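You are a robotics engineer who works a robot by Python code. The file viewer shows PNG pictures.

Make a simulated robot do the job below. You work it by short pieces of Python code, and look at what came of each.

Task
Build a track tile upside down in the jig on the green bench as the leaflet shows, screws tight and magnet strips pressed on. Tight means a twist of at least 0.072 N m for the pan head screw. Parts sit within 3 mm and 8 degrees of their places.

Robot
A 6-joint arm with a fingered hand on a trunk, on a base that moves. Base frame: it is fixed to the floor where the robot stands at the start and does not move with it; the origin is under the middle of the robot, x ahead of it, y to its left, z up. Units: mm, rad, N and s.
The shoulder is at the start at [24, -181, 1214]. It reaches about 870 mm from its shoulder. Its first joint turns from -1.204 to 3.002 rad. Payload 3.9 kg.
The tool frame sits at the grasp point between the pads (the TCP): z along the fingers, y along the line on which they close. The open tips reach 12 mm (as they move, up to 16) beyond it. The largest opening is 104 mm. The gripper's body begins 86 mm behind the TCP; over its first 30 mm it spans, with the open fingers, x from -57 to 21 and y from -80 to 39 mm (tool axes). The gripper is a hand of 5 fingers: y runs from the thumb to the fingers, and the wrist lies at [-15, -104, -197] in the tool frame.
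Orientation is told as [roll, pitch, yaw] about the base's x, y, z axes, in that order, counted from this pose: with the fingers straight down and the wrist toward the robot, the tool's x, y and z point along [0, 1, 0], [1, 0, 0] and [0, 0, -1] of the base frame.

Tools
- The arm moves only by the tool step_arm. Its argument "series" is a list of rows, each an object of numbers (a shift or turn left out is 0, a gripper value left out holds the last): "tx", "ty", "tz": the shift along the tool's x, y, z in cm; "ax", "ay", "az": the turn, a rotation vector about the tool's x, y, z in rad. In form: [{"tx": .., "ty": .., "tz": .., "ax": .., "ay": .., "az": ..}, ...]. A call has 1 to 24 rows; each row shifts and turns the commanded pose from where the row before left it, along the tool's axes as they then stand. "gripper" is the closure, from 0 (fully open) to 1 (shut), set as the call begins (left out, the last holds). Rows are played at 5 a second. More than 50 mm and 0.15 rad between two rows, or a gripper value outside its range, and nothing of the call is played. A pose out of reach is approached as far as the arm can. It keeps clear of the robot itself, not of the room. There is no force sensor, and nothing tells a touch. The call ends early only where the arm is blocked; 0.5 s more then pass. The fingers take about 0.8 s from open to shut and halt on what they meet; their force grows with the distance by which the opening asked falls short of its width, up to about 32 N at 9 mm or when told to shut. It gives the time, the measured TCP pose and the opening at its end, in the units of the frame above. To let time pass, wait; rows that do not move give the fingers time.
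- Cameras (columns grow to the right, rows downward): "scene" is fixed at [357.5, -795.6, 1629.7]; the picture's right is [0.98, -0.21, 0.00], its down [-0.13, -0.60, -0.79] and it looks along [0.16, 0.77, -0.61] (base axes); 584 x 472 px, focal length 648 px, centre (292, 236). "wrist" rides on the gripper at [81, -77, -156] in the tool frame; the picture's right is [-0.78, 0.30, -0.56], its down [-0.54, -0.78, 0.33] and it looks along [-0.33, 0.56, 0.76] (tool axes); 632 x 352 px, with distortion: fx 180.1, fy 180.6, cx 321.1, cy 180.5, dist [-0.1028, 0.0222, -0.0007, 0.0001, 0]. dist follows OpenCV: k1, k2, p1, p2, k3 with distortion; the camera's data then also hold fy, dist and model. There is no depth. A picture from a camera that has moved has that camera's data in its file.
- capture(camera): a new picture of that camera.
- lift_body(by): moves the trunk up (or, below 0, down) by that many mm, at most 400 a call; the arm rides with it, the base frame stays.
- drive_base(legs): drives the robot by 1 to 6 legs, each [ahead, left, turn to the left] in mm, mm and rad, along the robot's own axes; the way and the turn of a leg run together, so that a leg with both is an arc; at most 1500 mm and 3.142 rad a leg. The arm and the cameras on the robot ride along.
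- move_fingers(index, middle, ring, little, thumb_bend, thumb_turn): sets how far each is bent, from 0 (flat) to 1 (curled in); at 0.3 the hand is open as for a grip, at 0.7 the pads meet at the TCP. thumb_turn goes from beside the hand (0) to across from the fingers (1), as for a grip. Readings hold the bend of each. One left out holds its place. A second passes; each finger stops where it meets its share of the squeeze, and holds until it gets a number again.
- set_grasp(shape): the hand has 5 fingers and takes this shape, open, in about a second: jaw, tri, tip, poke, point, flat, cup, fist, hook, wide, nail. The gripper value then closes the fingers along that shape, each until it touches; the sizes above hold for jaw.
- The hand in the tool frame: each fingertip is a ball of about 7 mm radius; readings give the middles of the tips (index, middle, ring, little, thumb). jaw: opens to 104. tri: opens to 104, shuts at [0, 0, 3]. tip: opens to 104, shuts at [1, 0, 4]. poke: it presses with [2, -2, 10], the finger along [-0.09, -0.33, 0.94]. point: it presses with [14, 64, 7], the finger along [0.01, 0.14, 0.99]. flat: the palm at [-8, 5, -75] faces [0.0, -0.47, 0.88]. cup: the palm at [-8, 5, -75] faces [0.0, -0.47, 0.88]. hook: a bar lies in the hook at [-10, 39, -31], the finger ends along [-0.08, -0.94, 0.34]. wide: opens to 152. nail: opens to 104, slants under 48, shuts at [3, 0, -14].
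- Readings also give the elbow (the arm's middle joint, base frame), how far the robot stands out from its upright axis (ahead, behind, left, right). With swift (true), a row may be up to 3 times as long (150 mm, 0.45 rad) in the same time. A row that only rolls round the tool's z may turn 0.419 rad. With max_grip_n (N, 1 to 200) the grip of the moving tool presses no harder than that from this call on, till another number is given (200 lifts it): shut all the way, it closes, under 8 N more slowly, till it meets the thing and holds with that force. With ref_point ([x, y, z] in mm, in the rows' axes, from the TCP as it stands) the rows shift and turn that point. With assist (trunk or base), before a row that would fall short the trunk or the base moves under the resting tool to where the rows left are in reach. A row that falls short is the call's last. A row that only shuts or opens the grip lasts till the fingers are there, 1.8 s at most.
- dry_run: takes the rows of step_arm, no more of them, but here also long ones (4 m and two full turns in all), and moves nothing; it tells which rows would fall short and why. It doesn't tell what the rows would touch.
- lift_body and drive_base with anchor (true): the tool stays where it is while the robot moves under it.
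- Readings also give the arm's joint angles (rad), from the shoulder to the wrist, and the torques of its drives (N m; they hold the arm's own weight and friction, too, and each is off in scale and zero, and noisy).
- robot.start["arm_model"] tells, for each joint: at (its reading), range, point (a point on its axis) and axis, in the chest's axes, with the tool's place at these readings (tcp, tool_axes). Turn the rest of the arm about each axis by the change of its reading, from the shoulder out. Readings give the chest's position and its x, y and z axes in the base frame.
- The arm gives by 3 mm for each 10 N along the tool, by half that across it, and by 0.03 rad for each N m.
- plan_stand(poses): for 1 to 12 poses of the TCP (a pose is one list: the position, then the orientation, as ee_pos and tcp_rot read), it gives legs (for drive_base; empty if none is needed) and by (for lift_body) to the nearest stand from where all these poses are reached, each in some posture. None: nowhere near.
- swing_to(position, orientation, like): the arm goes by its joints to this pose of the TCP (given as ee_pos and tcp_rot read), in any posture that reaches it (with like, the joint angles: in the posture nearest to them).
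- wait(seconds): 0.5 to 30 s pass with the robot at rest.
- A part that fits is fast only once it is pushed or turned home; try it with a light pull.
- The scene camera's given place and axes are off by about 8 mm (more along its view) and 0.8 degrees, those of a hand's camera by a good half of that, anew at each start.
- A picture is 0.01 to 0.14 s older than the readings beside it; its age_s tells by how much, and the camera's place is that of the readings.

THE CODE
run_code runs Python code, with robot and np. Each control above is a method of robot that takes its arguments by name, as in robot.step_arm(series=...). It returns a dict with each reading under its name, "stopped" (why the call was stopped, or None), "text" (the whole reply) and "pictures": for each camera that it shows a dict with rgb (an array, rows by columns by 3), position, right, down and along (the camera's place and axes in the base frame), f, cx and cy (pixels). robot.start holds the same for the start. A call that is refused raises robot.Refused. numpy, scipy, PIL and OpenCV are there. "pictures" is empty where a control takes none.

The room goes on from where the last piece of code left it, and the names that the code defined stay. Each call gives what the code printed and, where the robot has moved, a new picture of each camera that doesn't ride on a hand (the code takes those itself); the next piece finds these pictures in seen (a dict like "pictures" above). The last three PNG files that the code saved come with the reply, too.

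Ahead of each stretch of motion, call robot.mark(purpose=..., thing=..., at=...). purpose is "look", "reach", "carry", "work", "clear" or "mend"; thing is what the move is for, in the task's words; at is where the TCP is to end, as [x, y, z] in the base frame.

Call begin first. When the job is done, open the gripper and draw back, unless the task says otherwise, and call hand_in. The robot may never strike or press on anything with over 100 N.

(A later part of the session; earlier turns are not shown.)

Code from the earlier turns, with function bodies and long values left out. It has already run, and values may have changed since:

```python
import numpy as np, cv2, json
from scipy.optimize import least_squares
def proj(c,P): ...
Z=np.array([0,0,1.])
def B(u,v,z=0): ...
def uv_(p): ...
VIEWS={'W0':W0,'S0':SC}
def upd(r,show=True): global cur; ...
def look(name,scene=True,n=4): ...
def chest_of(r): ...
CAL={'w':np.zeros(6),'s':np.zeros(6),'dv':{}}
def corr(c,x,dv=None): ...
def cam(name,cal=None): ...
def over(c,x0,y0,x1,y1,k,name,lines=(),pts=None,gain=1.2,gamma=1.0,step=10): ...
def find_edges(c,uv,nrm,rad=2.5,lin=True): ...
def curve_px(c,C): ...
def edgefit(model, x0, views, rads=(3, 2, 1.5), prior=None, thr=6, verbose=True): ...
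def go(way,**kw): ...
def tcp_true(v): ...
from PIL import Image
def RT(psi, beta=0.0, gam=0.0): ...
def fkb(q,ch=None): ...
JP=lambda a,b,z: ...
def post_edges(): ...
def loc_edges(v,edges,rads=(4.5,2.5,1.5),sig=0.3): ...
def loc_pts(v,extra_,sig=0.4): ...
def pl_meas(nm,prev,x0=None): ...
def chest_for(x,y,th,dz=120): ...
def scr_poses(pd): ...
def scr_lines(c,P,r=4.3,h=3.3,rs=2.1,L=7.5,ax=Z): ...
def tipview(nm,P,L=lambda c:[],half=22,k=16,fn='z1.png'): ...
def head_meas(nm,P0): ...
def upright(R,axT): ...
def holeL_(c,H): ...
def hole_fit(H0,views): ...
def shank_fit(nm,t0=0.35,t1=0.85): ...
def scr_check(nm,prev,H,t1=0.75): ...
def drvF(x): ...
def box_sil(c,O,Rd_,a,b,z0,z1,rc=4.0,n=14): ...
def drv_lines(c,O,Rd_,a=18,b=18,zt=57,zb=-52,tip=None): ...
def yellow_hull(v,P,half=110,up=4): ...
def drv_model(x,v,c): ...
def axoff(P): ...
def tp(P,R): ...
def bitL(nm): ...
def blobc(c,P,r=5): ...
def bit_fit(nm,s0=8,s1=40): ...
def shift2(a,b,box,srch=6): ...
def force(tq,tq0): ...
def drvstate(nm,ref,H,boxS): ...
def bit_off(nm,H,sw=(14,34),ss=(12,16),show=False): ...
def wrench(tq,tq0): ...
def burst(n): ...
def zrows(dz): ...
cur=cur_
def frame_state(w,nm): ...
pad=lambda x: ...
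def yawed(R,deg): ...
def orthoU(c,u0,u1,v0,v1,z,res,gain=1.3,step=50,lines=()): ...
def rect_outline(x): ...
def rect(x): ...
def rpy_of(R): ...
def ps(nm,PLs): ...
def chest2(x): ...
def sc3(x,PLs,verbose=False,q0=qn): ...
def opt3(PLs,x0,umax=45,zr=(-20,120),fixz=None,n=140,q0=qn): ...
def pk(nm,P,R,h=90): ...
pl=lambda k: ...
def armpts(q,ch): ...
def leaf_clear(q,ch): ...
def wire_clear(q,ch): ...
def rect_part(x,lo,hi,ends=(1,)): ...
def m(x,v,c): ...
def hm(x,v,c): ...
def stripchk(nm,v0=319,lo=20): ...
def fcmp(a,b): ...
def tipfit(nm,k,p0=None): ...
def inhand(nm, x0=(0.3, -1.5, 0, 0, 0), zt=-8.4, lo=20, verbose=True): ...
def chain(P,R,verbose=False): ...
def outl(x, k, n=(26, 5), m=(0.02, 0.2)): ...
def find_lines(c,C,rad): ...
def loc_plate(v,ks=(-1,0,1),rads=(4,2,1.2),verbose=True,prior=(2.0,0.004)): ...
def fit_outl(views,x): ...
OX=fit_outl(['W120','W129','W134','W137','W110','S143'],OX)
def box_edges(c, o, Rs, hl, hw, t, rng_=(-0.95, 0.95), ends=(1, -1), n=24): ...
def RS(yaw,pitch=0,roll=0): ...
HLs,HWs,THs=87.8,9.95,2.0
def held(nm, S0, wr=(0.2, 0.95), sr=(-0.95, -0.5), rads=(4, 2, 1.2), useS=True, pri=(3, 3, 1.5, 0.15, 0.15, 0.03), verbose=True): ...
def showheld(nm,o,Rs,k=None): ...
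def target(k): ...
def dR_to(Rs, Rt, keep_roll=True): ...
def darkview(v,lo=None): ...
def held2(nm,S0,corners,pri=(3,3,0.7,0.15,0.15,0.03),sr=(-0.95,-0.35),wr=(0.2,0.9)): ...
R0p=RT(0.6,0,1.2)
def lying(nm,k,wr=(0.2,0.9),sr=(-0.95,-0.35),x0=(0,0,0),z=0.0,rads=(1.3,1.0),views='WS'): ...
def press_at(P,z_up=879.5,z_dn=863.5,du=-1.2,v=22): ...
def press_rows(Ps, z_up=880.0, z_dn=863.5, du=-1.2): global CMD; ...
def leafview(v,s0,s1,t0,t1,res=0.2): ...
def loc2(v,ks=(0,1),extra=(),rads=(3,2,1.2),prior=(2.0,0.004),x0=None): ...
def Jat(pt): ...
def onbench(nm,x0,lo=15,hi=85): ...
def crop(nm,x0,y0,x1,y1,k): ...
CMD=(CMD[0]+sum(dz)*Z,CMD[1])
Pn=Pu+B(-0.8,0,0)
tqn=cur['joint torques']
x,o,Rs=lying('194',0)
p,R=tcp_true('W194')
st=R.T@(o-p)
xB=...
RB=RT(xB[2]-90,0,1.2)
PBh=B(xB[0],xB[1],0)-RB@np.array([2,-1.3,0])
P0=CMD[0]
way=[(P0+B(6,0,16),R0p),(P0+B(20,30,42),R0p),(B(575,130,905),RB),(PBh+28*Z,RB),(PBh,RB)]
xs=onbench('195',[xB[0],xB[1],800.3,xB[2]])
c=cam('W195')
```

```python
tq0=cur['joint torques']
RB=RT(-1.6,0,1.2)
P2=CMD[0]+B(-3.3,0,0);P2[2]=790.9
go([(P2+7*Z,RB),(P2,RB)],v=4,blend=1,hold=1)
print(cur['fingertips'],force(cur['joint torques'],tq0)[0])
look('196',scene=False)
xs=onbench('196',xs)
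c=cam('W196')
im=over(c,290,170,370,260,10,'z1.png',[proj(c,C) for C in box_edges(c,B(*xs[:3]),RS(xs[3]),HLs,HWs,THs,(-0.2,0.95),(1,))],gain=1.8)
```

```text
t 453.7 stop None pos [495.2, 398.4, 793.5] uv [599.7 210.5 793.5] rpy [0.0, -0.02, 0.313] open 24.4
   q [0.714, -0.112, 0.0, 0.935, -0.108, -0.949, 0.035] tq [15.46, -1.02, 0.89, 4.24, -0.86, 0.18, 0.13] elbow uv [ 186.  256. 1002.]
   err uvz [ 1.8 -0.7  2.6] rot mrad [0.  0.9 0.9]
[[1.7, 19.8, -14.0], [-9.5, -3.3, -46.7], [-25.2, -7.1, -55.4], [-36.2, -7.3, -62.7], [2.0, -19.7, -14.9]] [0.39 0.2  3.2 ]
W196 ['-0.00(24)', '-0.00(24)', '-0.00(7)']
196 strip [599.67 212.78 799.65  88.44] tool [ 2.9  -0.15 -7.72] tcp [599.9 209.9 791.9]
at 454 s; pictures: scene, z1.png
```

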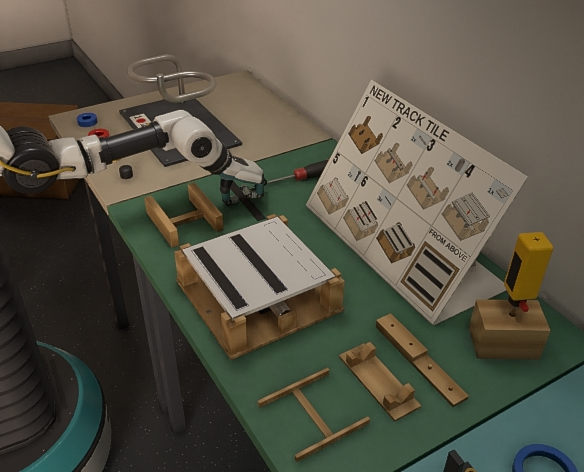

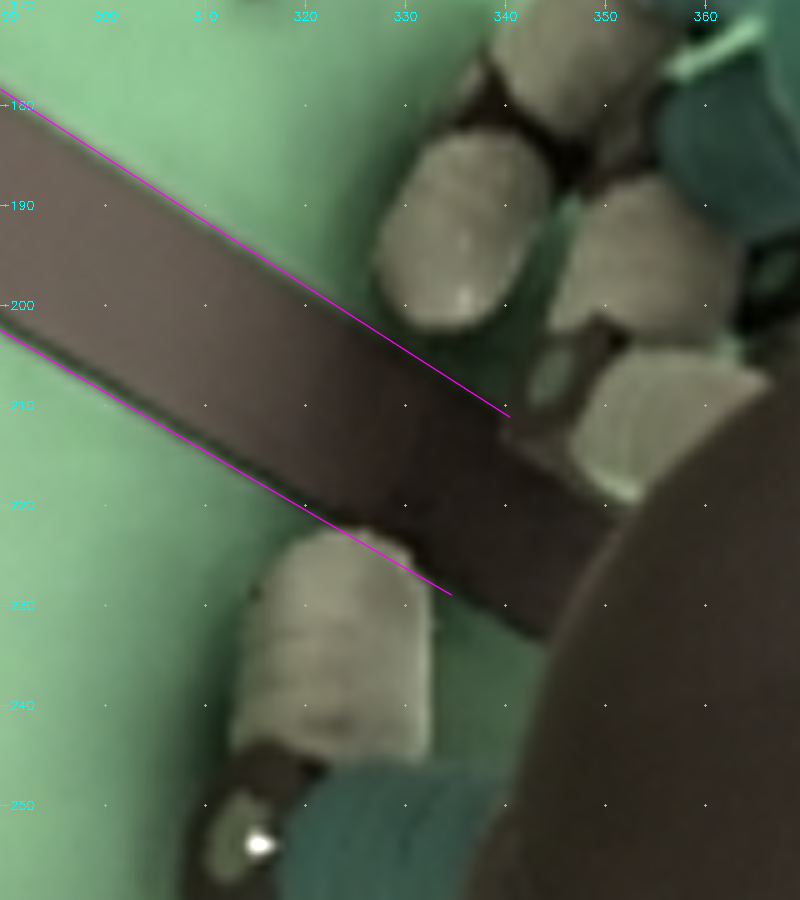

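```python
upd(robot.step_arm(series=zrows([-1.0])+[dict(tx=0.)]*5,gripper=1.0,max_grip_n=16));CMD=(CMD[0]-1.0*Z,CMD[1])
print(cur['fingertips'])
look('197',scene=False)
xs=onbench('197',xs)
```

```text
t 455.4 stop None pos [494.7, 399.0, 792.6] uv [599.4 211.2 792.6] rpy [0.0, -0.022, 0.314] open 15.6
   q [0.717, -0.112, 0.0, 0.927, -0.11, -0.944, 0.035] tq [14.17, -0.79, 0.88, 3.45, -0.78, 0.16, 0.11] elbow uv [ 186.  258. 1001.]
[[2.3, 14.7, -14.1], [-9.1, -3.1, -54.5], [-25.1, -7.3, -62.7], [-35.9, -6.8, -67.8], [2.0, -15.6, -15.6]]
W197 ['0.00(24)', '0.00(24)', '0.00(7)']
197 strip [599.46 213.67 801.22  88.5 ] tool [ 2.58 -1.57 -7.55] tcp [601.1 211.  793.7]
at 455 s; pictures: scene
```

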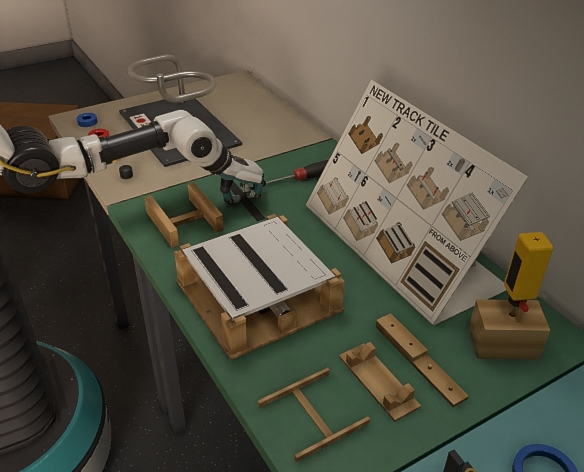

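```python
T,RTg=target(1);print(uv_(T))
robot.mark(purpose='carry',thing='magnet strip',at=[float(x) for x in T-8*Z])
dz=[2,2,3,3,5]
upd(robot.step_arm(series=zrows(dz)));CMD=(CMD[0]+sum(dz)*Z,CMD[1])
look('198')
o,Rs,St=held('198',(np.array([2.5,-1.6,-7.8]),np.diag([1.,-1,-1])))
showheld('198',o,Rs)
Ph=T-R0p@np.array([2.6,-1.6,-7.3])+11*Z
P0=CMD[0]
way=[(P0+B(0,0,25),RB),(P0+B(-5,-30,98),RB),(B(578,60,910),R0p),(Ph+B(2,14,23),R0p),(Ph+6*Z,R0p),(Ph,R0p)]
go(way,v=25,w=0.11,blend=14,dry=True)
```

```text
[555.62 -76.79 881.2 ]
t 456.8 stop None pos [493.4, 398.1, 804.0] uv [597.9 210.8 804. ] rpy [-0.001, -0.017, 0.316] open 14.3
   q [0.709, -0.115, 0.0, 0.981, -0.11, -0.993, 0.03] tq [18.08, -1.69, 1.0, 5.75, -1.16, 0.64, 0.16] elbow uv [ 183.  263. 1002.]
W198 ['0.02(24)', '-0.00(24)', '-0.00(7)']
S198 ['-0.09(14)', '0.16(14)', '-0.02(7)']
tool [ 3.22 -0.57 -5.03] world [598.   213.24 808.2 ] yaw,pitch,roll [87.01  4.33 -1.2 ]
[598. 211. 816.] [ 0.71 -0.11  1.02 -0.1  -1.03  0.03] e0.0 sv90 elbow [ 185.  260. 1003.]
[597. 207. 839.] [ 0.71 -0.1   1.09 -0.09 -1.1   0.02] e0.0 sv96 elbow [ 186.  259. 1004.]
[596. 199. 860.] [ 0.72 -0.09  1.15 -0.07 -1.17  0.  ] e0.0 sv100 elbow [ 188.  254. 1005.]
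[594. 190. 881.] [ 0.73 -0.07  1.2  -0.05 -1.23 -0.01] e0.0 sv104 elbow [ 191.  248. 1008.]
[593. 179. 900.] [ 0.75 -0.05  1.24 -0.03 -1.28 -0.02] e0.0 sv106 elbow [ 194.  241. 1011.]
[590. 158. 904.] [ 0.75 -0.    1.26  0.03 -1.3  -0.04] e0.0 sv107 elbow [ 194.  225. 1011.]
[587. 135. 906.] [ 0.75  0.05  1.26  0.09 -1.31 -0.06] e0.0 sv106 elbow [ 193.  208. 1012.]
[584. 113. 907.] [ 0.75  0.1   1.26  0.14 -1.31 -0.09] e0.0 sv103 elbow [ 192.  190. 1013.]
[582.  90. 908.] [ 0.76  0.15  1.25  0.2  -1.31 -0.11] e0.0 sv100 elbow [ 190.  173. 1016.]
[579.  67. 910.] [ 0.77  0.21  1.23  0.26 -1.3  -0.14] e0.0 sv96 elbow [ 189.  157. 1020.]
[576.  44. 910.] [ 0.77  0.25  1.21  0.31 -1.3  -0.16] e0.0 sv92 elbow [ 187.  141. 1025.]
[572.  21. 909.] [ 0.78  0.3   1.18  0.36 -1.28 -0.19] e0.0 sv87 elbow [ 185.  126. 1030.]
[569.  -2. 909.] [ 0.79  0.34  1.14  0.41 -1.27 -0.22] e0.0 sv81 elbow [ 184.  113. 1037.]
[565. -25. 909.] [ 0.81  0.39  1.09  0.46 -1.25 -0.26] e0.0 sv75 elbow [ 183.  100. 1045.]
[562. -47. 908.] [ 0.84  0.42  1.03  0.5  -1.23 -0.3 ] e0.0 sv68 elbow [ 184.   88. 1054.]
[559. -68. 903.] [ 0.86  0.45  0.95  0.54 -1.19 -0.35] e0.0 sv60 elbow [ 185.   79. 1063.]
[558. -79. 892.] [ 0.88  0.46  0.88  0.56 -1.15 -0.39] e0.0 sv54 elbow [ 187.   76. 1068.]
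[557. -79. 885.] [ 0.88  0.46  0.86  0.56 -1.13 -0.41] e0.0 sv52 elbow [ 187.   77. 1068.]
18 every row is in reach
fingertips at the last pose, as now bent (base frame): [[565.0, 119.0, 898.0], [553.0, 102.0, 942.0], [555.0, 86.0, 950.0], [559.0, 75.0, 955.0], [537.0, 108.0, 898.0]]
at 457 s; pictures: scene, z1.png
```

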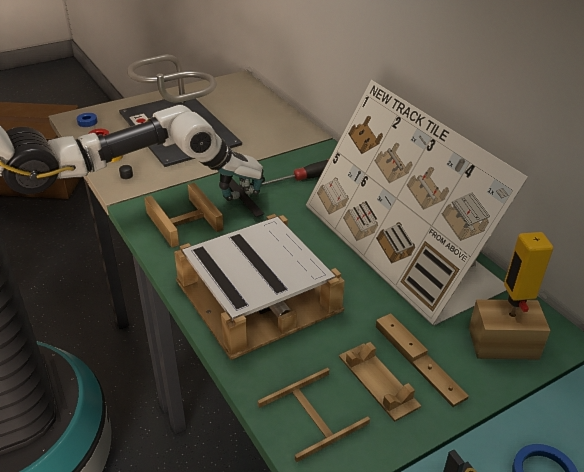

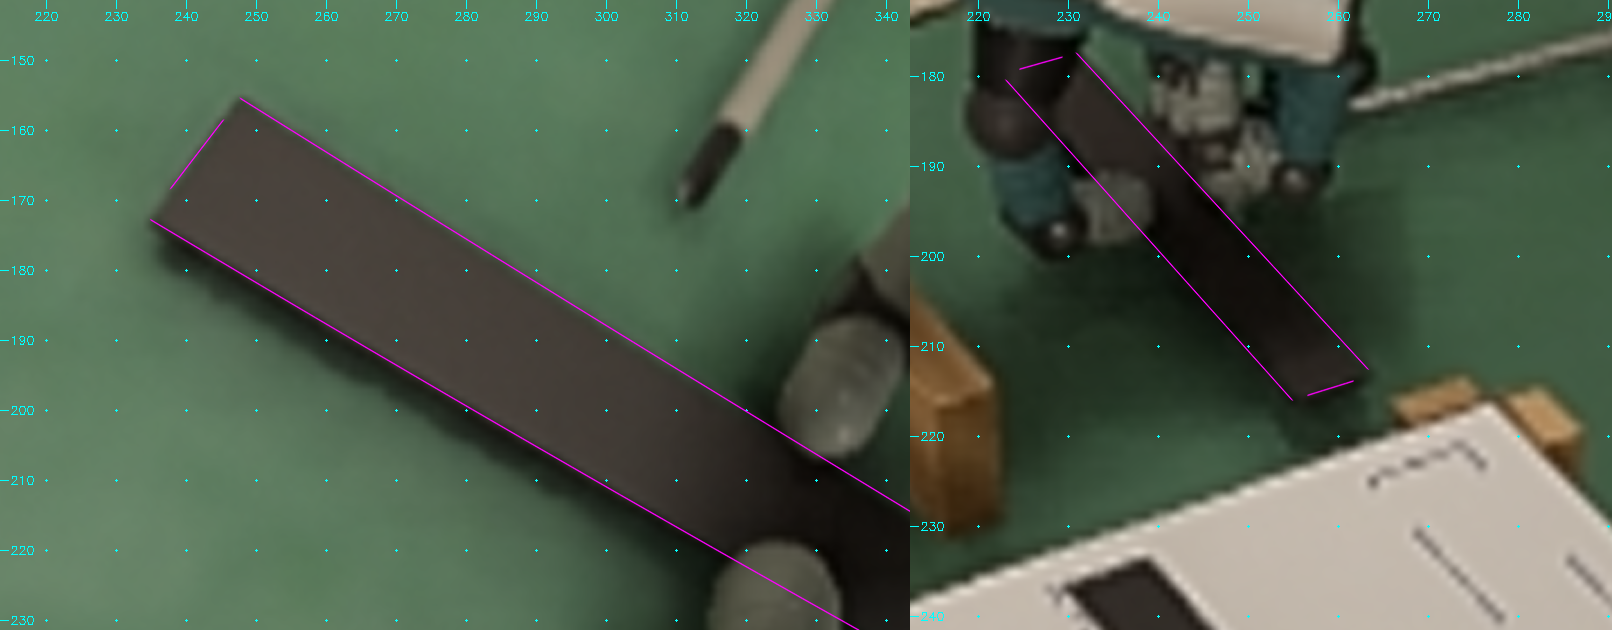

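```python
Ph=T-R0p@np.array([2.6,-1.6,-7.3])+13*Z+B(-2,0,0)
way=[(P0+B(0,0,25),RB),(P0+B(-5,-30,98),RB),(B(578,60,912),R0p),(Ph+B(2,14,23),R0p),(Ph+6*Z,R0p),(Ph,R0p)]
go(way,v=25,w=0.11,blend=14,hold=1)
look('199')
Image.fromarray(VIEWS['W199']['rgb'].astype(np.uint8)).resize((1264,704),Image.BICUBIC).save('z2.png')
o,Rs,St=held('199',(np.array([2.6,-1.6,-7.3]),St[1]),rads=(3,1.5,1.0))
showheld('199',o,Rs)
```

```text
t 460.9 stop None pos [553.7, 109.9, 884.6] uv [558.7 -81.  884.6] rpy [-0.001, -0.021, 0.347] open 13.9
   q [0.866, 0.456, 0.0, 0.902, 0.541, -1.15, -0.38] tq [17.3, 10.24, 0.89, 6.04, -0.73, 0.7, 0.14] elbow uv [ 183.   75. 1063.]
   err uvz [ 3.3 -1.7 -2.3] rot mrad [-1.  -0.1 -3.5]
W199 ['-0.06(24)', '-0.01(24)', '0.01(7)']
S199 ['0.20(14)', '-0.02(14)', '-0.01(7)']
tool [ 2.14 -2.93 -7.35] world [555.1  -78.11 893.11] yaw,pitch,roll [90.24  5.37  0.96]
at 461 s; pictures: scene, z2.png, z1.png
```

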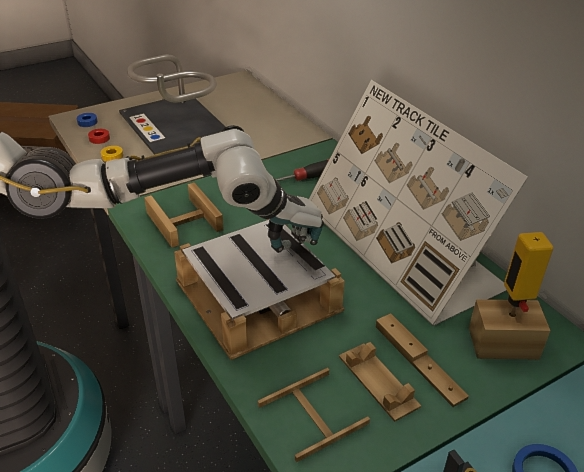

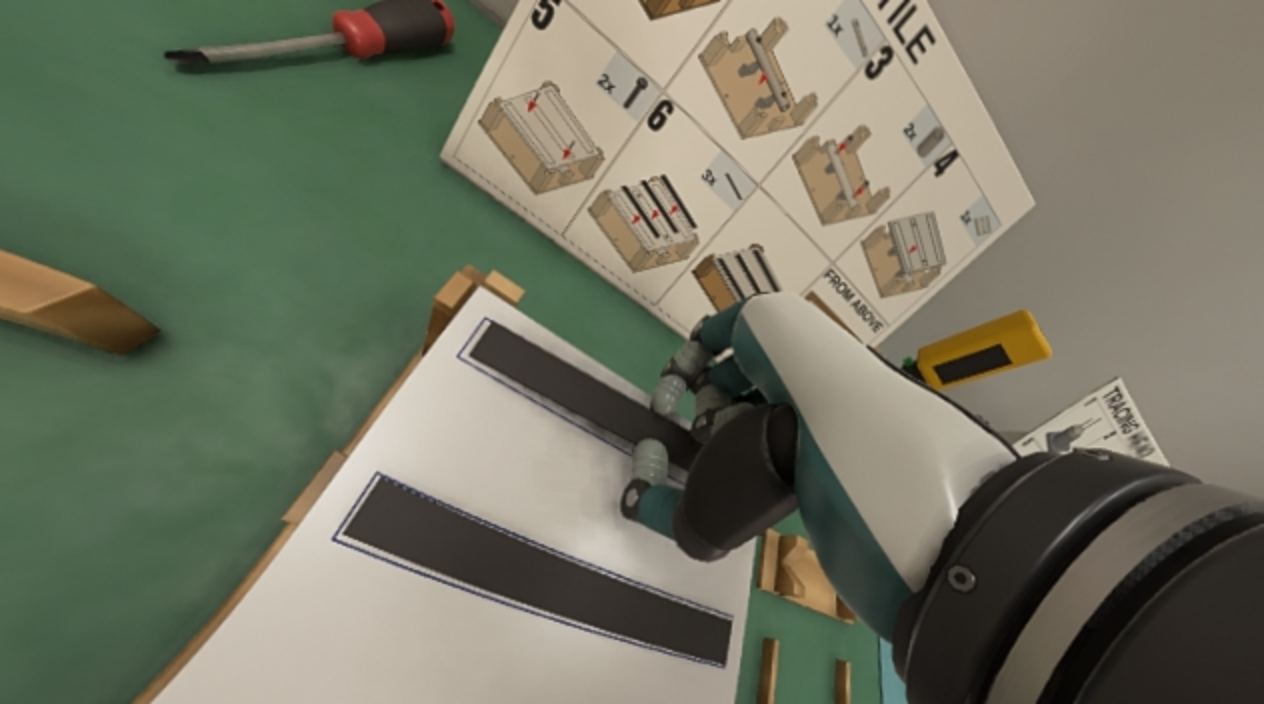

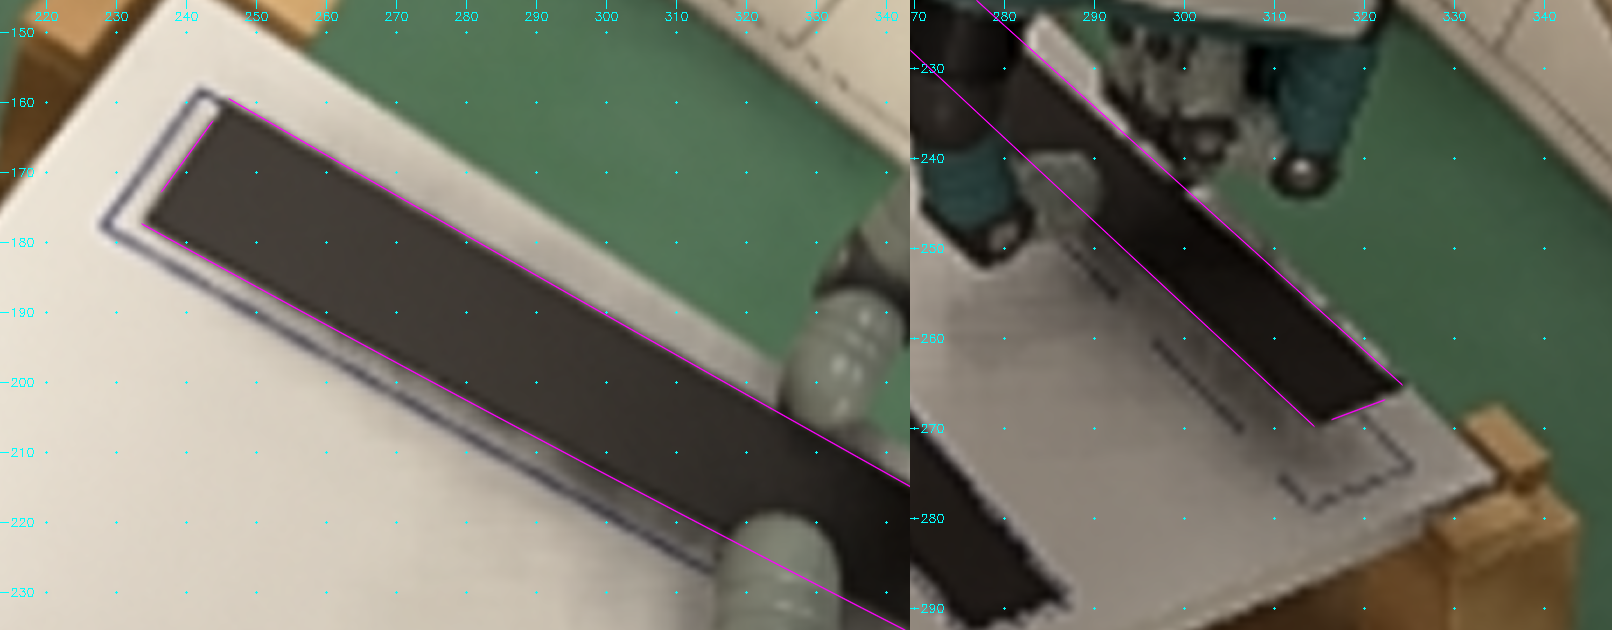

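```python
def loc3(v,lines,edges=(),rads=(2,1.2,1.0),prior=(2.0,0.003)):
    x=np.zeros(6)
    for rad in rads:
        c=corr(VIEWS[v],CAL['w'],x);D=[(C,*find_lines(c,C,rad)) for C in lines]
        for C in edges:
            uv,n=curve_px(c,C);e,s=find_edges(c,uv,n,rad);D.append((C,e,n,s>4))
        def f(x):
            c=corr(VIEWS[v],CAL['w'],x)
            r=np.concatenate([((proj(c,C)-e)*n).sum(1)[ok]/0.3 for C,e,n,ok in D])
            r=np.sign(r)*np.sqrt(2*(np.sqrt(1+r*r)-1))*0.5
            return np.r_[r,x/np.r_[[prior[0]]*3,[prior[1]]*3]]
        x=least_squares(f,x,x_scale=[1,1,1,.002,.002,.002]).x
    CAL['dv'][v]=x;c=cam(v)
    print(v,'dv',uv_(x[:3]).round(2),(x[3:]*1e3).round(1),['%.2f(%d)'%(np.median(((proj(c,C)-e)*n).sum(1)[ok]) if ok.any() else np.nan,ok.sum()) for C,e,n,ok in D])
for k in(0,1): print([ (uv_(C[0]).round(),uv_(C[-1]).round(),len(C)) for C in outl(OX,k)])
def vis_lines():
    L=[]
    for k in (0,1):
        for C in outl(OX,k):
            a=np.array([uv_(P) for P in C]);cu=uv_(target(k)[0])
            if np.ptp(a[:,1])>50:
                if a[:,0].mean()<cu[0]: L.append(C[a[:,1]>(cu[1]+25 if k==1 else cu[1]-60)])
            elif a[:,1].mean()>cu[1]: L.append(C)
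    return L
loc3('W199',vis_lines())
o,Rs,St=held('199',St,rads=(1.5,1.0))
print('to target',uv_(T-o).round(2))
c=cam('W199');im=over(c,150,140,380,345,5,'z1.png',[proj(c,C) for C in vis_lines()],gain=1.1)
```

```text
[(array([ 469., -164.,  881.]), array([468.,   8., 881.]), 26), (array([472.,  12., 881.]), array([486.,  12., 881.]), 5), (array([491.,   8., 881.]), array([ 492., -163.,  881.]), 26), (array([ 488., -167.,  881.]), array([ 474., -167.,  881.]), 5)]
[(array([ 545., -163.,  881.]), array([543.,   9., 881.]), 26), (array([548.,  13., 881.]), array([562.,  13., 881.]), 5), (array([566.,   9., 881.]), array([ 568., -162.,  881.]), 26), (array([ 563., -166.,  881.]), array([ 550., -166.,  881.]), 5)]
W199 dv [ 0.07 -0.22 -1.13] [-0.  -0.   0.4] ['0.00(20)', '-0.01(5)', '0.01(9)', '0.09(5)']
W199 ['0.01(24)', '0.02(24)', '0.02(7)']
S199 ['0.10(14)', '-0.10(14)', '0.01(7)']
tool [ 2.11 -3.33 -8.52] world [554.75 -78.37 893.14] yaw,pitch,roll [90.32  5.56  1.83]
to target [  0.88   1.58 -11.94]
at 461 s; pictures: z1.png
```

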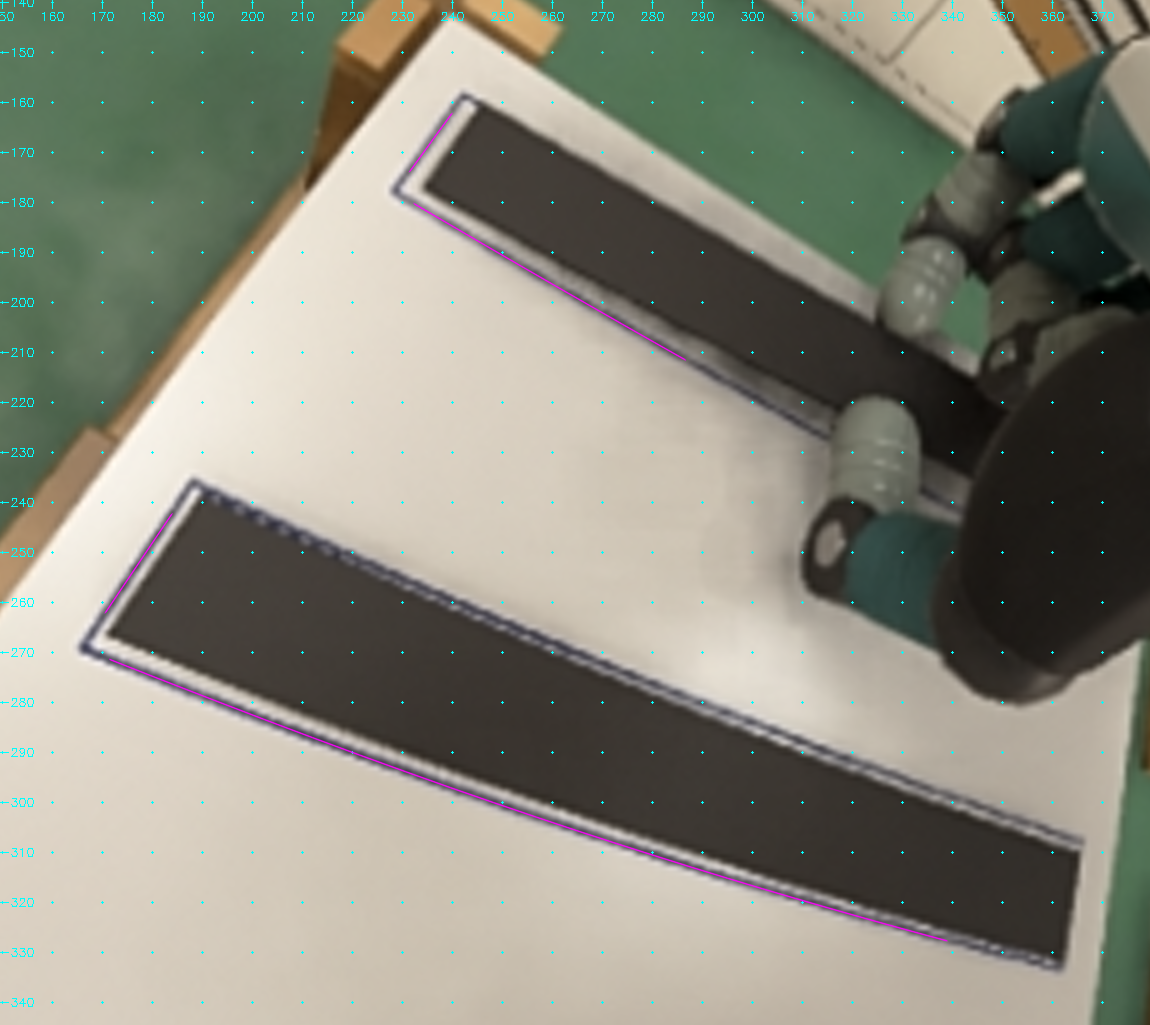

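```python
tqh=cur['joint torques']
Rl=RT(0.85,-3.5,1.2)
Pobj=CMD[0]+CMD[1]@np.array([2.6,-1.7,-7.3])
Pd=Pobj+B(-0.6,1.3,-11.4)-Rl@np.array([2.6,-1.7,-7.3])
robot.mark(purpose='carry',thing='magnet strip',at=[float(x) for x in Pd])
go([(Pd+6*Z,Rl),(Pd,Rl)],v=4,w=0.04,blend=1,hold=1)
print(force(cur['joint torques'],tqh)[0])
look('200')
loc3('W200',vis_lines())
x,o,Rs=lying('200',1,rads=(2,1.3,1.0))
showheld('200',o,Rs)
p,R=tcp_true('W200');print('strip in tool',R.T@(o-p))
```

```text
t 462.4 stop None pos [549.9, 110.9, 874.8] uv [555.4 -78.8 874.8] rpy [0.06, -0.019, 0.353] open 13.9
   q [0.88, 0.466, 0.0, 0.845, 0.614, -1.14, -0.407] tq [17.11, 9.02, 1.16, 5.92, -0.8, 0.51, 0.18] elbow uv [ 187.   75. 1068.]
   err uvz [ 0.6 -1.2 -0.6] rot mrad [-1.1  1.9 -0.6]
[-0.31 -1.38  0.54]
W200 dv [ 0.13 -1.04 -0.14] [0.1 0.  1.2] ['-0.00(20)', '-0.01(5)', 'nan(0)', 'nan(0)']
W200 ['-0.00(24)', '-0.00(24)', '0.09(7)']
S200 ['0.20(14)', '-0.20(14)', '-0.30(7)']
lying du,dv,yaw [-1.85  1.88  0.11]
strip in tool [ 2.86 -2.32 -6.62]
at 462 s; pictures: scene, z1.png
```

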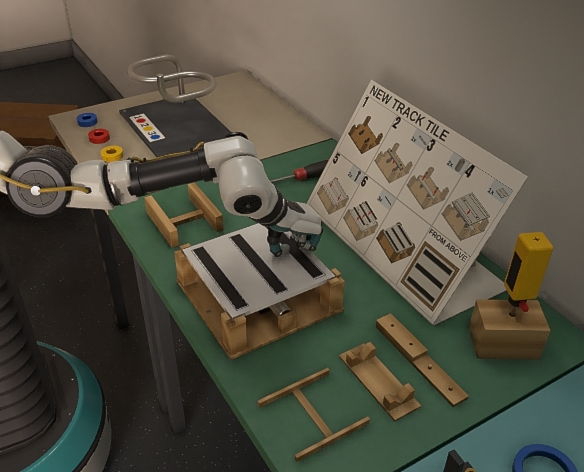

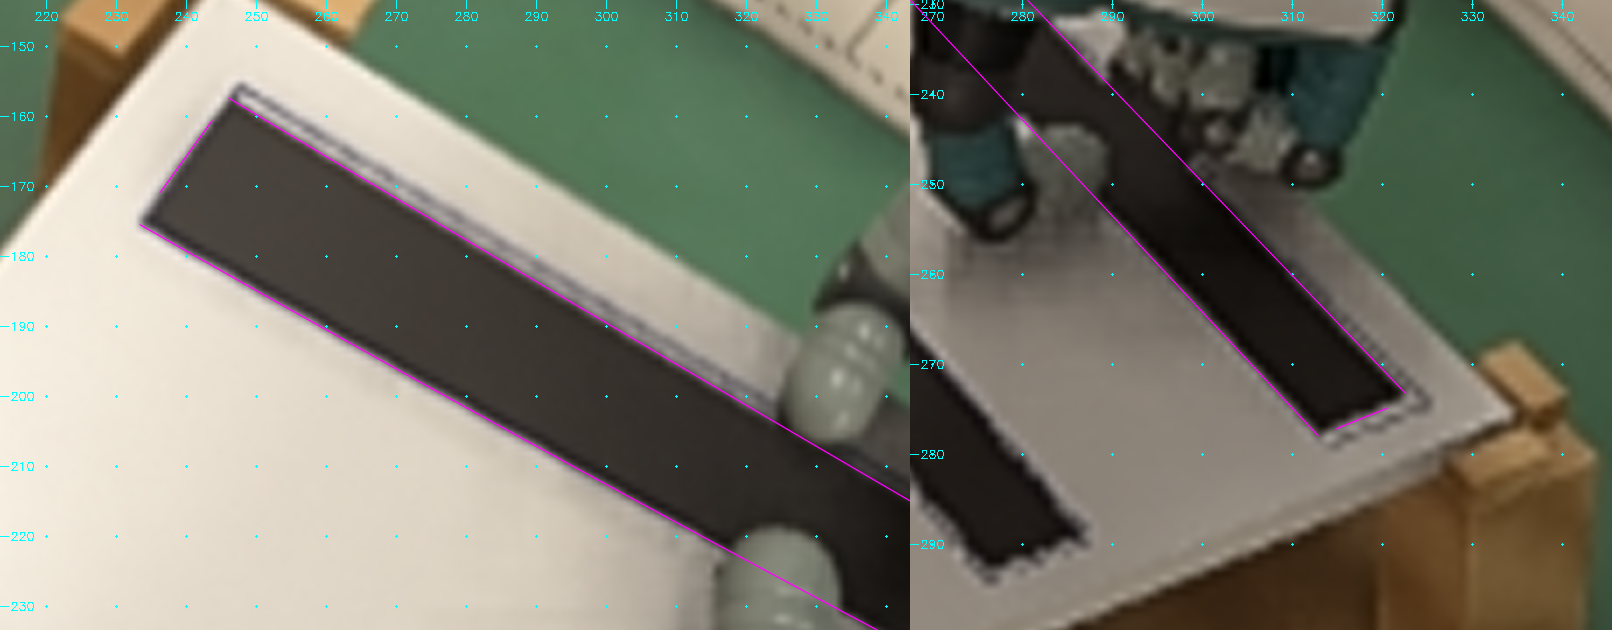

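```python
Pd=CMD[0]+B(1.9,-1.5,-1.0)
go([(Pd,Rl)],v=2,hold=1)
print(force(cur['joint torques'],tqh)[0])
look('201')
loc3('W201',vis_lines()[:2]+[C[-9:] if len(C)>9 else C for C in outl(OX,1)[:2]])
x,o,Rs=lying('201',1,rads=(1.3,1.0))
showheld('201',o,Rs)
p,R=tcp_true('W201');print('strip in tool',R.T@(o-p))
```

```text
t 463.5 stop None pos [550.6, 113.7, 872.9] uv [557.  -76.4 872.9] rpy [0.062, -0.02, 0.354] open 13.4
   q [0.904, 0.464, 0.0, 0.799, 0.613, -1.127, -0.428] tq [18.23, 10.62, 0.92, 5.6, -0.99, 1.73, 0.1] elbow uv [ 192.   74. 1073.]
   err uvz [ 0.3  2.7 -1.5] rot mrad [0.9 0.9 0.5]
[-5.99  3.47  2.66]
W201 dv [0.57 0.87 0.07] [0.1 0.  0.7] ['-0.02(20)', '-0.01(5)', 'nan(0)', 'nan(0)']
W201 ['0.05(24)', '-0.06(21)', '0.02(7)']
S201 ['0.27(14)', '-0.22(14)', '0.04(7)']
lying du,dv,yaw [-1.67  1.81 -0.03]
strip in tool [ 3.   -2.3  -6.17]
at 464 s; pictures: scene, z1.png
```

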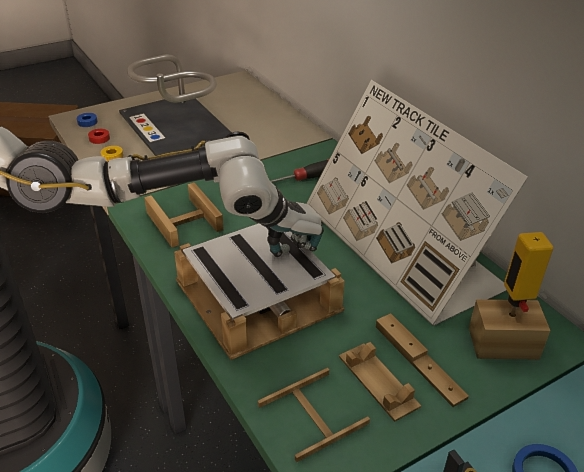

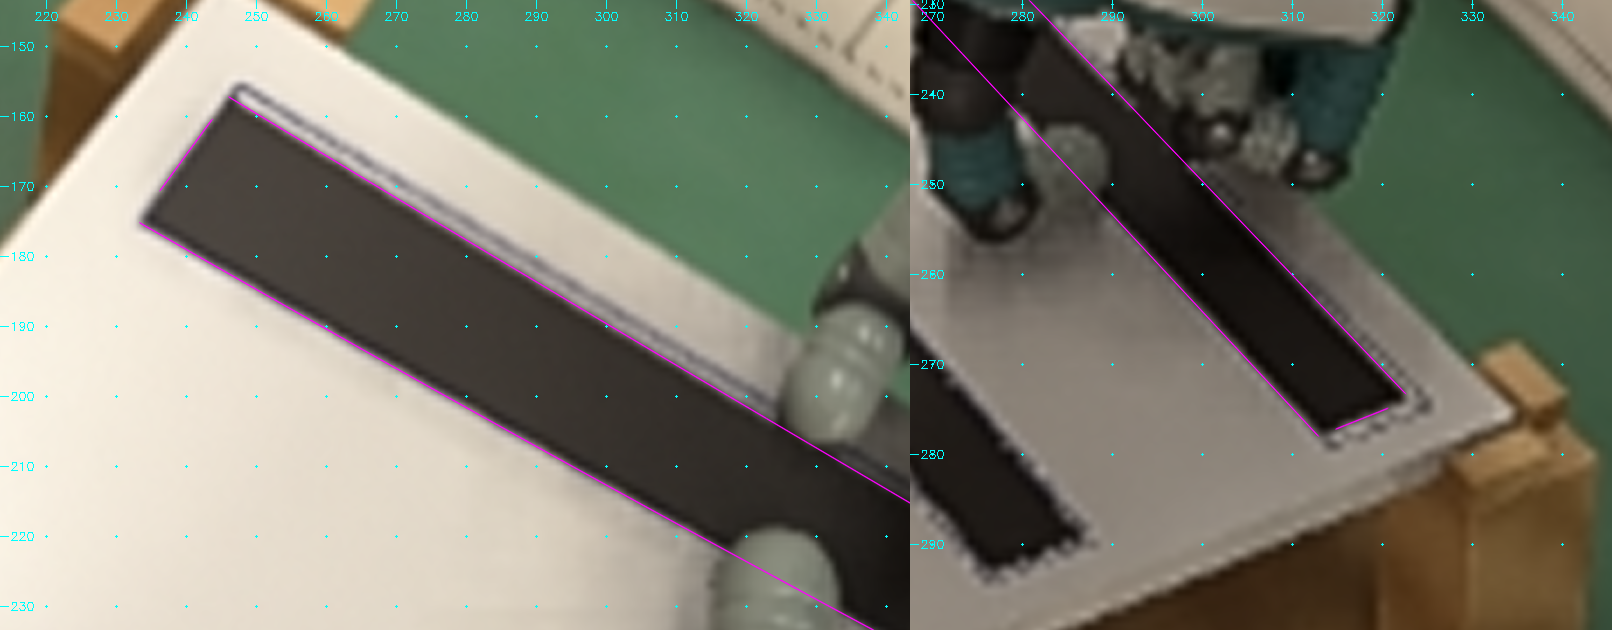

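```python
robot.mark(purpose='mend',thing='magnet strip',at=[float(x) for x in Pd])
go([(Pd+3.5*Z,Rl)],v=3,hold=1)
look('202')
L1=outl(OX,1)
loc3('W202',vis_lines()[:2])
o,Rs,St=held('202',(np.array([2.9,-1.9,-6.9]),tcp_true('W202')[1].T@RTg),rads=(1.2,1.0))
print('to target',uv_(T-o).round(2))
showheld('202',o,Rs)
p,R=tcp_true('W202');p1,R1=tcp_true('W201');print('hand moved',uv_(p-p1))
```

```text
t 464.6 stop None pos [550.6, 113.8, 873.1] uv [557.  -76.3 873.1] rpy [0.063, -0.017, 0.355] open 13.4
   q [0.897, 0.464, 0.0, 0.815, 0.613, -1.136, -0.421] tq [18.77, 11.51, 0.96, 6.93, -1.03, 1.64, 0.19] elbow uv [ 190.   71. 1071.]
   err uvz [ 0.3  2.8 -4.8] rot mrad [1.8 3.9 1.5]
W202 dv [0.68 0.52 0.02] [0.  0.  0.6] ['0.00(21)', '-0.01(5)']
W202 ['-0.01(24)', '-0.01(24)', '0.01(7)']
S202 ['0.10(14)', '-0.08(14)', '-0.04(7)']
tool [ 2.64 -3.71 -8.87] world [552.48 -75.37 883.31] yaw,pitch,roll [91.26 -1.08  3.82]
to target [ 3.14 -1.41 -2.11]
hand moved [-0.01  0.17 -0.55]
at 465 s; pictures: scene, z1.png
```

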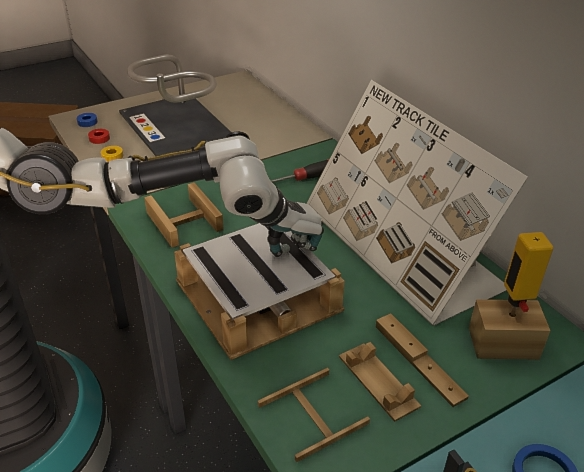

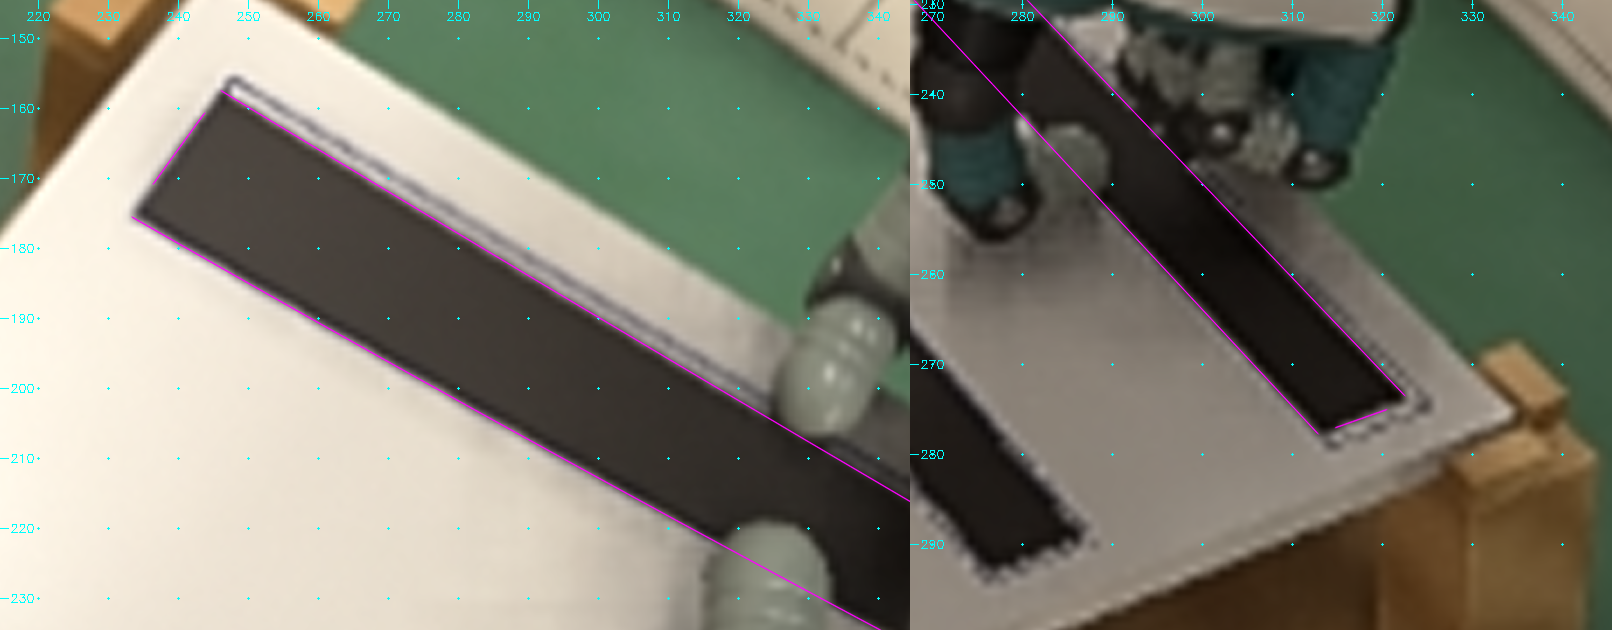

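```python
for nm in ('199','200','201','202'):
    r=VIEWS['W'+nm]['read'];q=np.array(r['joint angles'])[[0,1,3,4,5,6]]
    pf=fkb(q,chest_of(r))[0];p,R=tcp_true('W'+nm)
    print(nm,'fk',uv_(pf).round(1),'read',uv_(np.array(r['ee_pos'])).round(1),'cam',uv_(p).round(1),r['chest position'],r['chest axes'][2],r['trunk travel left (down, up)'],r['fingertips'][0],r['fingertips'][4],r['joint torques'])
J=Jat(np.array([2.,-2,-7]))
for nm in ('200','201','202'):
    dt=(np.array(VIEWS['W'+nm]['read']['joint torques'])-np.array(tqh))[[0,1,3,4,5,6]]
    F=np.linalg.lstsq(J,-dt,rcond=None)[0];print(nm,dt.round(2),uv_(F).round(1),(J@F+dt).round(2))
print(uv_(J.T[:,0]),[uv_(j).round(3) for j in J])
a,b=crop('W200',215,135,365,260,6),crop('W202',215,135,365,260,6)
im=np.clip(np.stack([a,b,b],2)*55+128,0,255).astype(np.uint8);Image.fromarray(im).save('z1.png')
```

```text
199 fk [558.6 -77.3 887.7] read [558.7 -81.  884.6] cam [558.3 -80.4 884.7] [-206.1, 367.9, 1241.5] [0.0356, 0.0066, 0.9993] [-346.0, 112.0] [2.9, 15.4, -12.6] [2.3, -16.1, -13.9] [17.3, 10.24, 0.89, 6.04, -0.73, 0.7, 0.14]
200 fk [556.8 -73.3 877. ] read [555.4 -78.8 874.8] cam [556.2 -77.3 874.5] [-206.0, 367.8, 1241.5] [0.0357, 0.0066, 0.9993] [-346.0, 112.0] [2.9, 15.4, -12.6] [2.3, -16.1, -13.9] [17.11, 9.02, 1.16, 5.92, -0.8, 0.51, 0.18]
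201 fk [555.2 -74.9 877.6] read [557.  -76.4 872.9] cam [556.4 -77.6 874.9] [-210.1, 368.1, 1242.4] [0.0336, 0.0072, 0.9994] [-346.0, 112.0] [2.9, 15.4, -12.6] [2.3, -16.1, -13.9] [18.23, 10.62, 0.92, 5.6, -0.99, 1.73, 0.1]
202 fk [555.9 -74.5 876.7] read [557.  -76.3 873.1] cam [556.4 -77.4 874.4] [-208.0, 367.1, 1241.5] [0.0348, 0.0068, 0.9994] [-346.0, 112.0] [2.9, 15.4, -12.6] [2.3, -16.1, -13.9] [18.77, 11.51, 0.96, 6.93, -1.03, 1.64, 0.19]
200 [-0.19 -1.22 -0.12 -0.07 -0.19  0.04] [-0.3 -1.4  0.5] [ 0.06 -0.1  -0.03 -0.37 -0.07 -0.  ]
201 [ 0.93  0.38 -0.44 -0.26  1.03 -0.04] [-6.   3.4  2.7] [ 0.36 -0.03 -0.56 -0.02 -0.11  0.03]
202 [ 1.47  1.27  0.89 -0.3   0.94  0.05] [-3.4  2.9 -0.4] [-0.08  0.02  0.12  0.02  0.03  0.1 ]
[ 0.36 -0.02  0.62] [array([ 0.36, -0.02,  0.62]), array([-0.25, -0.69,  0.18]), array([0.21, 0.03, 0.38]), array([0.08, 0.2 , 0.01]), array([ 0.18, -0.09,  0.09]), array([0.01, 0.03, 0.01])]
at 465 s; pictures: z1.png
```

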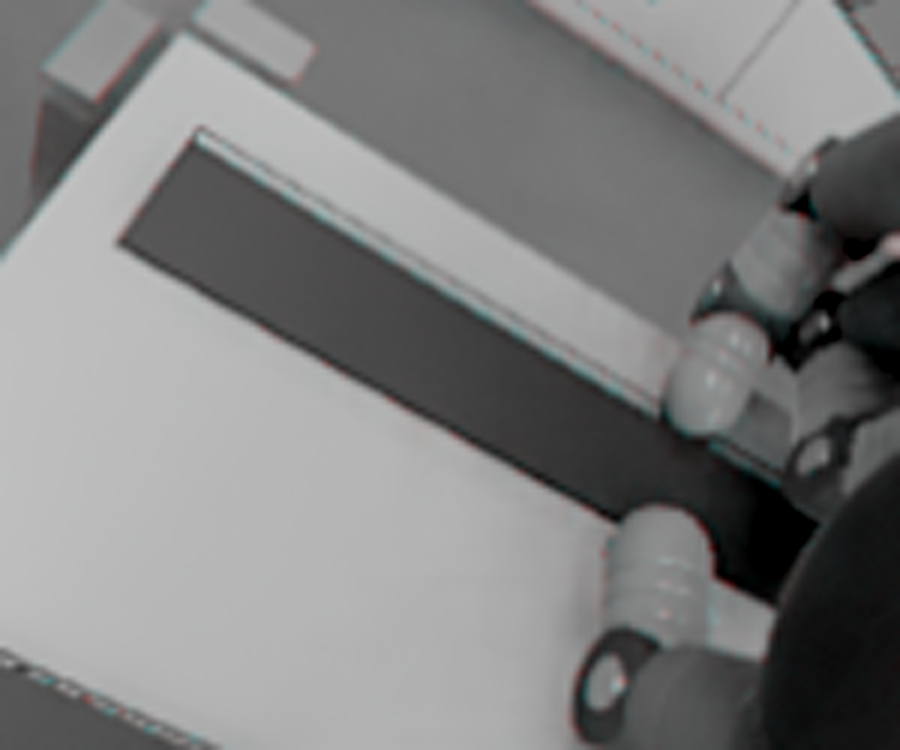

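```python
go([(Pd+7.5*Z,Rl)],v=2,hold=1)
dt=(np.array(cur['joint torques'])-np.array(tqh))[[0,1,3,4,5,6]];F=np.linalg.lstsq(J,-dt,rcond=None)[0];print(dt.round(2),uv_(F).round(1),cur['fingertips'])
look('203')
loc3('W203',vis_lines()[:2])
o,Rs,St=held('203',(np.array([2.9,-1.9,-6.9]),tcp_true('W203')[1].T@RTg),rads=(2,1.2,1.0))
print('to target',uv_(T-o).round(2))
showheld('203',o,Rs)
p,R=tcp_true('W203');print('hand moved',uv_(p-p1))
```

```text
t 466.5 stop None pos [551.2, 111.7, 880.6] uv [556.9 -78.5 880.6] rpy [0.061, -0.019, 0.352] open 13.1
   q [0.892, 0.468, 0.0, 0.845, 0.611, -1.15, -0.405] tq [17.63, 10.54, 0.93, 6.11, -0.61, 0.54, 0.19] elbow uv [ 187.   70. 1070.]
   err uvz [ 0.2  0.6 -1.3] rot mrad [-0.1  1.9 -1.6]
[ 0.33  0.3   0.07  0.12 -0.16  0.05] [ 1.3 -0.4 -1.2] [[2.9, 15.4, -12.6], [-8.8, -2.2, -58.4], [-24.5, -4.4, -64.8], [-37.1, -4.7, -71.4], [2.3, -16.1, -13.9]]
W203 dv [ 0.28 -0.1  -0.03] [0.1 0.  1.3] ['-0.00(21)', '0.02(5)']
W203 ['-0.00(24)', '-0.00(24)', '0.00(7)']
S203 ['0.09(14)', '-0.00(14)', '0.00(7)']
tool [ 2.7  -2.96 -7.57] world [554.46 -75.74 888.27] yaw,pitch,roll [90.68  0.42  1.3 ]
to target [ 1.16 -1.04 -7.07]
hand moved [ 1.22 -0.35  5.7 ]
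at 467 s; pictures: scene, z1.png
```

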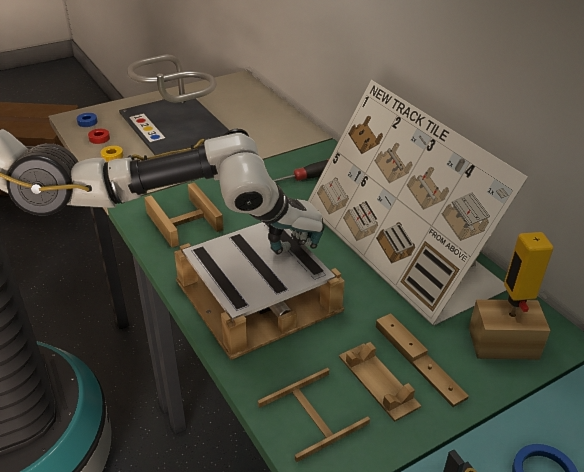

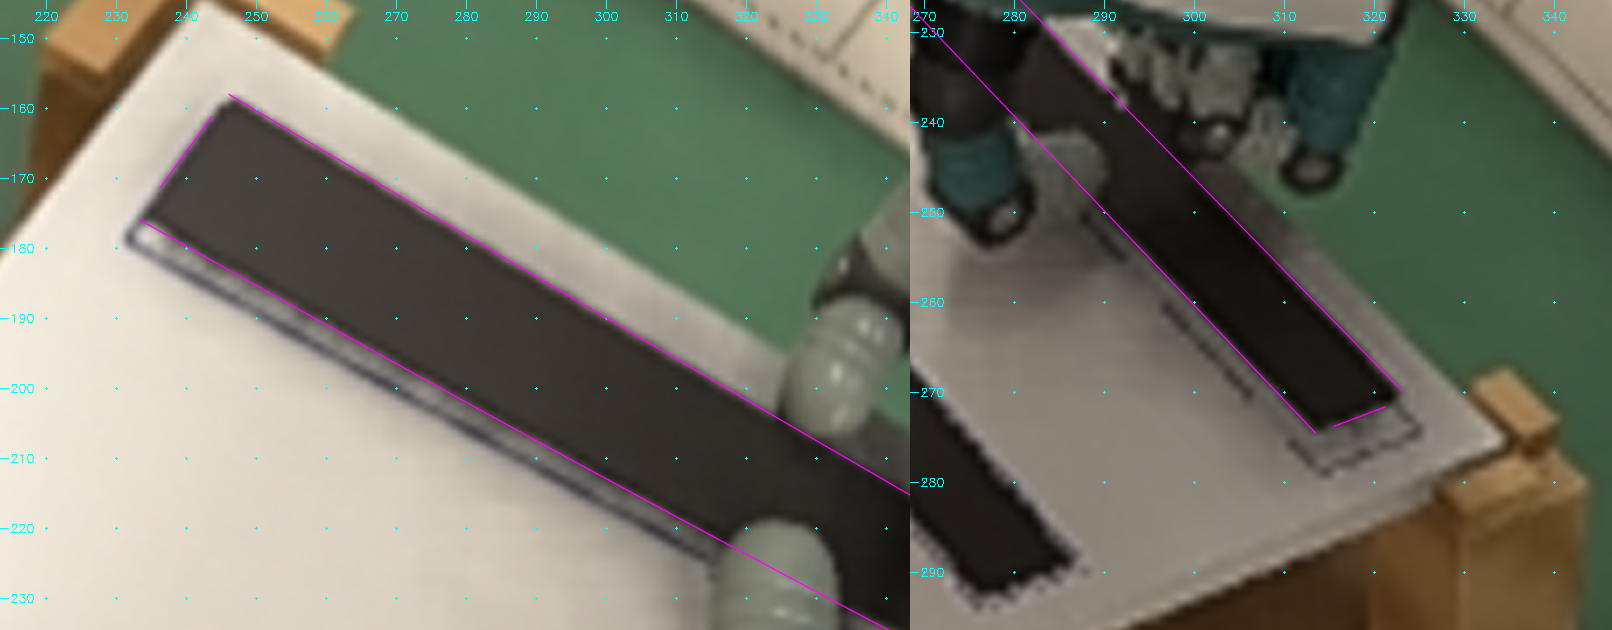

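```python
Pd=B(557.0,-80.2,877.6)
robot.mark(purpose='carry',thing='magnet strip',at=[float(x) for x in Pd-2.5*Z])
go([(Pd,Rl)],v=2,hold=1)
look('204')
loc3('W204',vis_lines()[:2])
o,Rs,St=held('204',St,rads=(1.2,1.0))
print('to target',uv_(T-o).round(2))
showheld('204',o,Rs)
p,R=tcp_true('W204');print('hand moved',uv_(p-p1),'wanted (1.7,-1.8)')
```

```text
t 467.9 stop None pos [552.4, 110.8, 876.3] uv [557.7 -79.8 876.3] rpy [0.061, -0.019, 0.352] open 13.2
   q [0.904, 0.466, 0.0, 0.812, 0.613, -1.134, -0.422] tq [17.88, 8.66, 0.81, 5.71, -0.72, 0.6, 0.15] elbow uv [ 189.   75. 1074.]
   err uvz [ 0.7  0.4 -1.3] rot mrad [-0.1  1.9 -1.6]
W204 dv [0.73 0.63 0.03] [0.  0.  0.3] ['0.00(21)', '0.01(5)']
W204 ['0.02(24)', '-0.02(19)', '0.00(7)']
S204 ['-0.30(6)', '0.19(13)', '0.00(6)']
tool [ 1.94 -3.43 -7.4 ] world [554.88 -78.2  883.43] yaw,pitch,roll [90.22  1.17 -3.59]
to target [ 0.75  1.41 -2.23]
hand moved [ 2.1  -2.06  1.09] wanted (1.7,-1.8)
at 468 s; pictures: scene, z1.png
```

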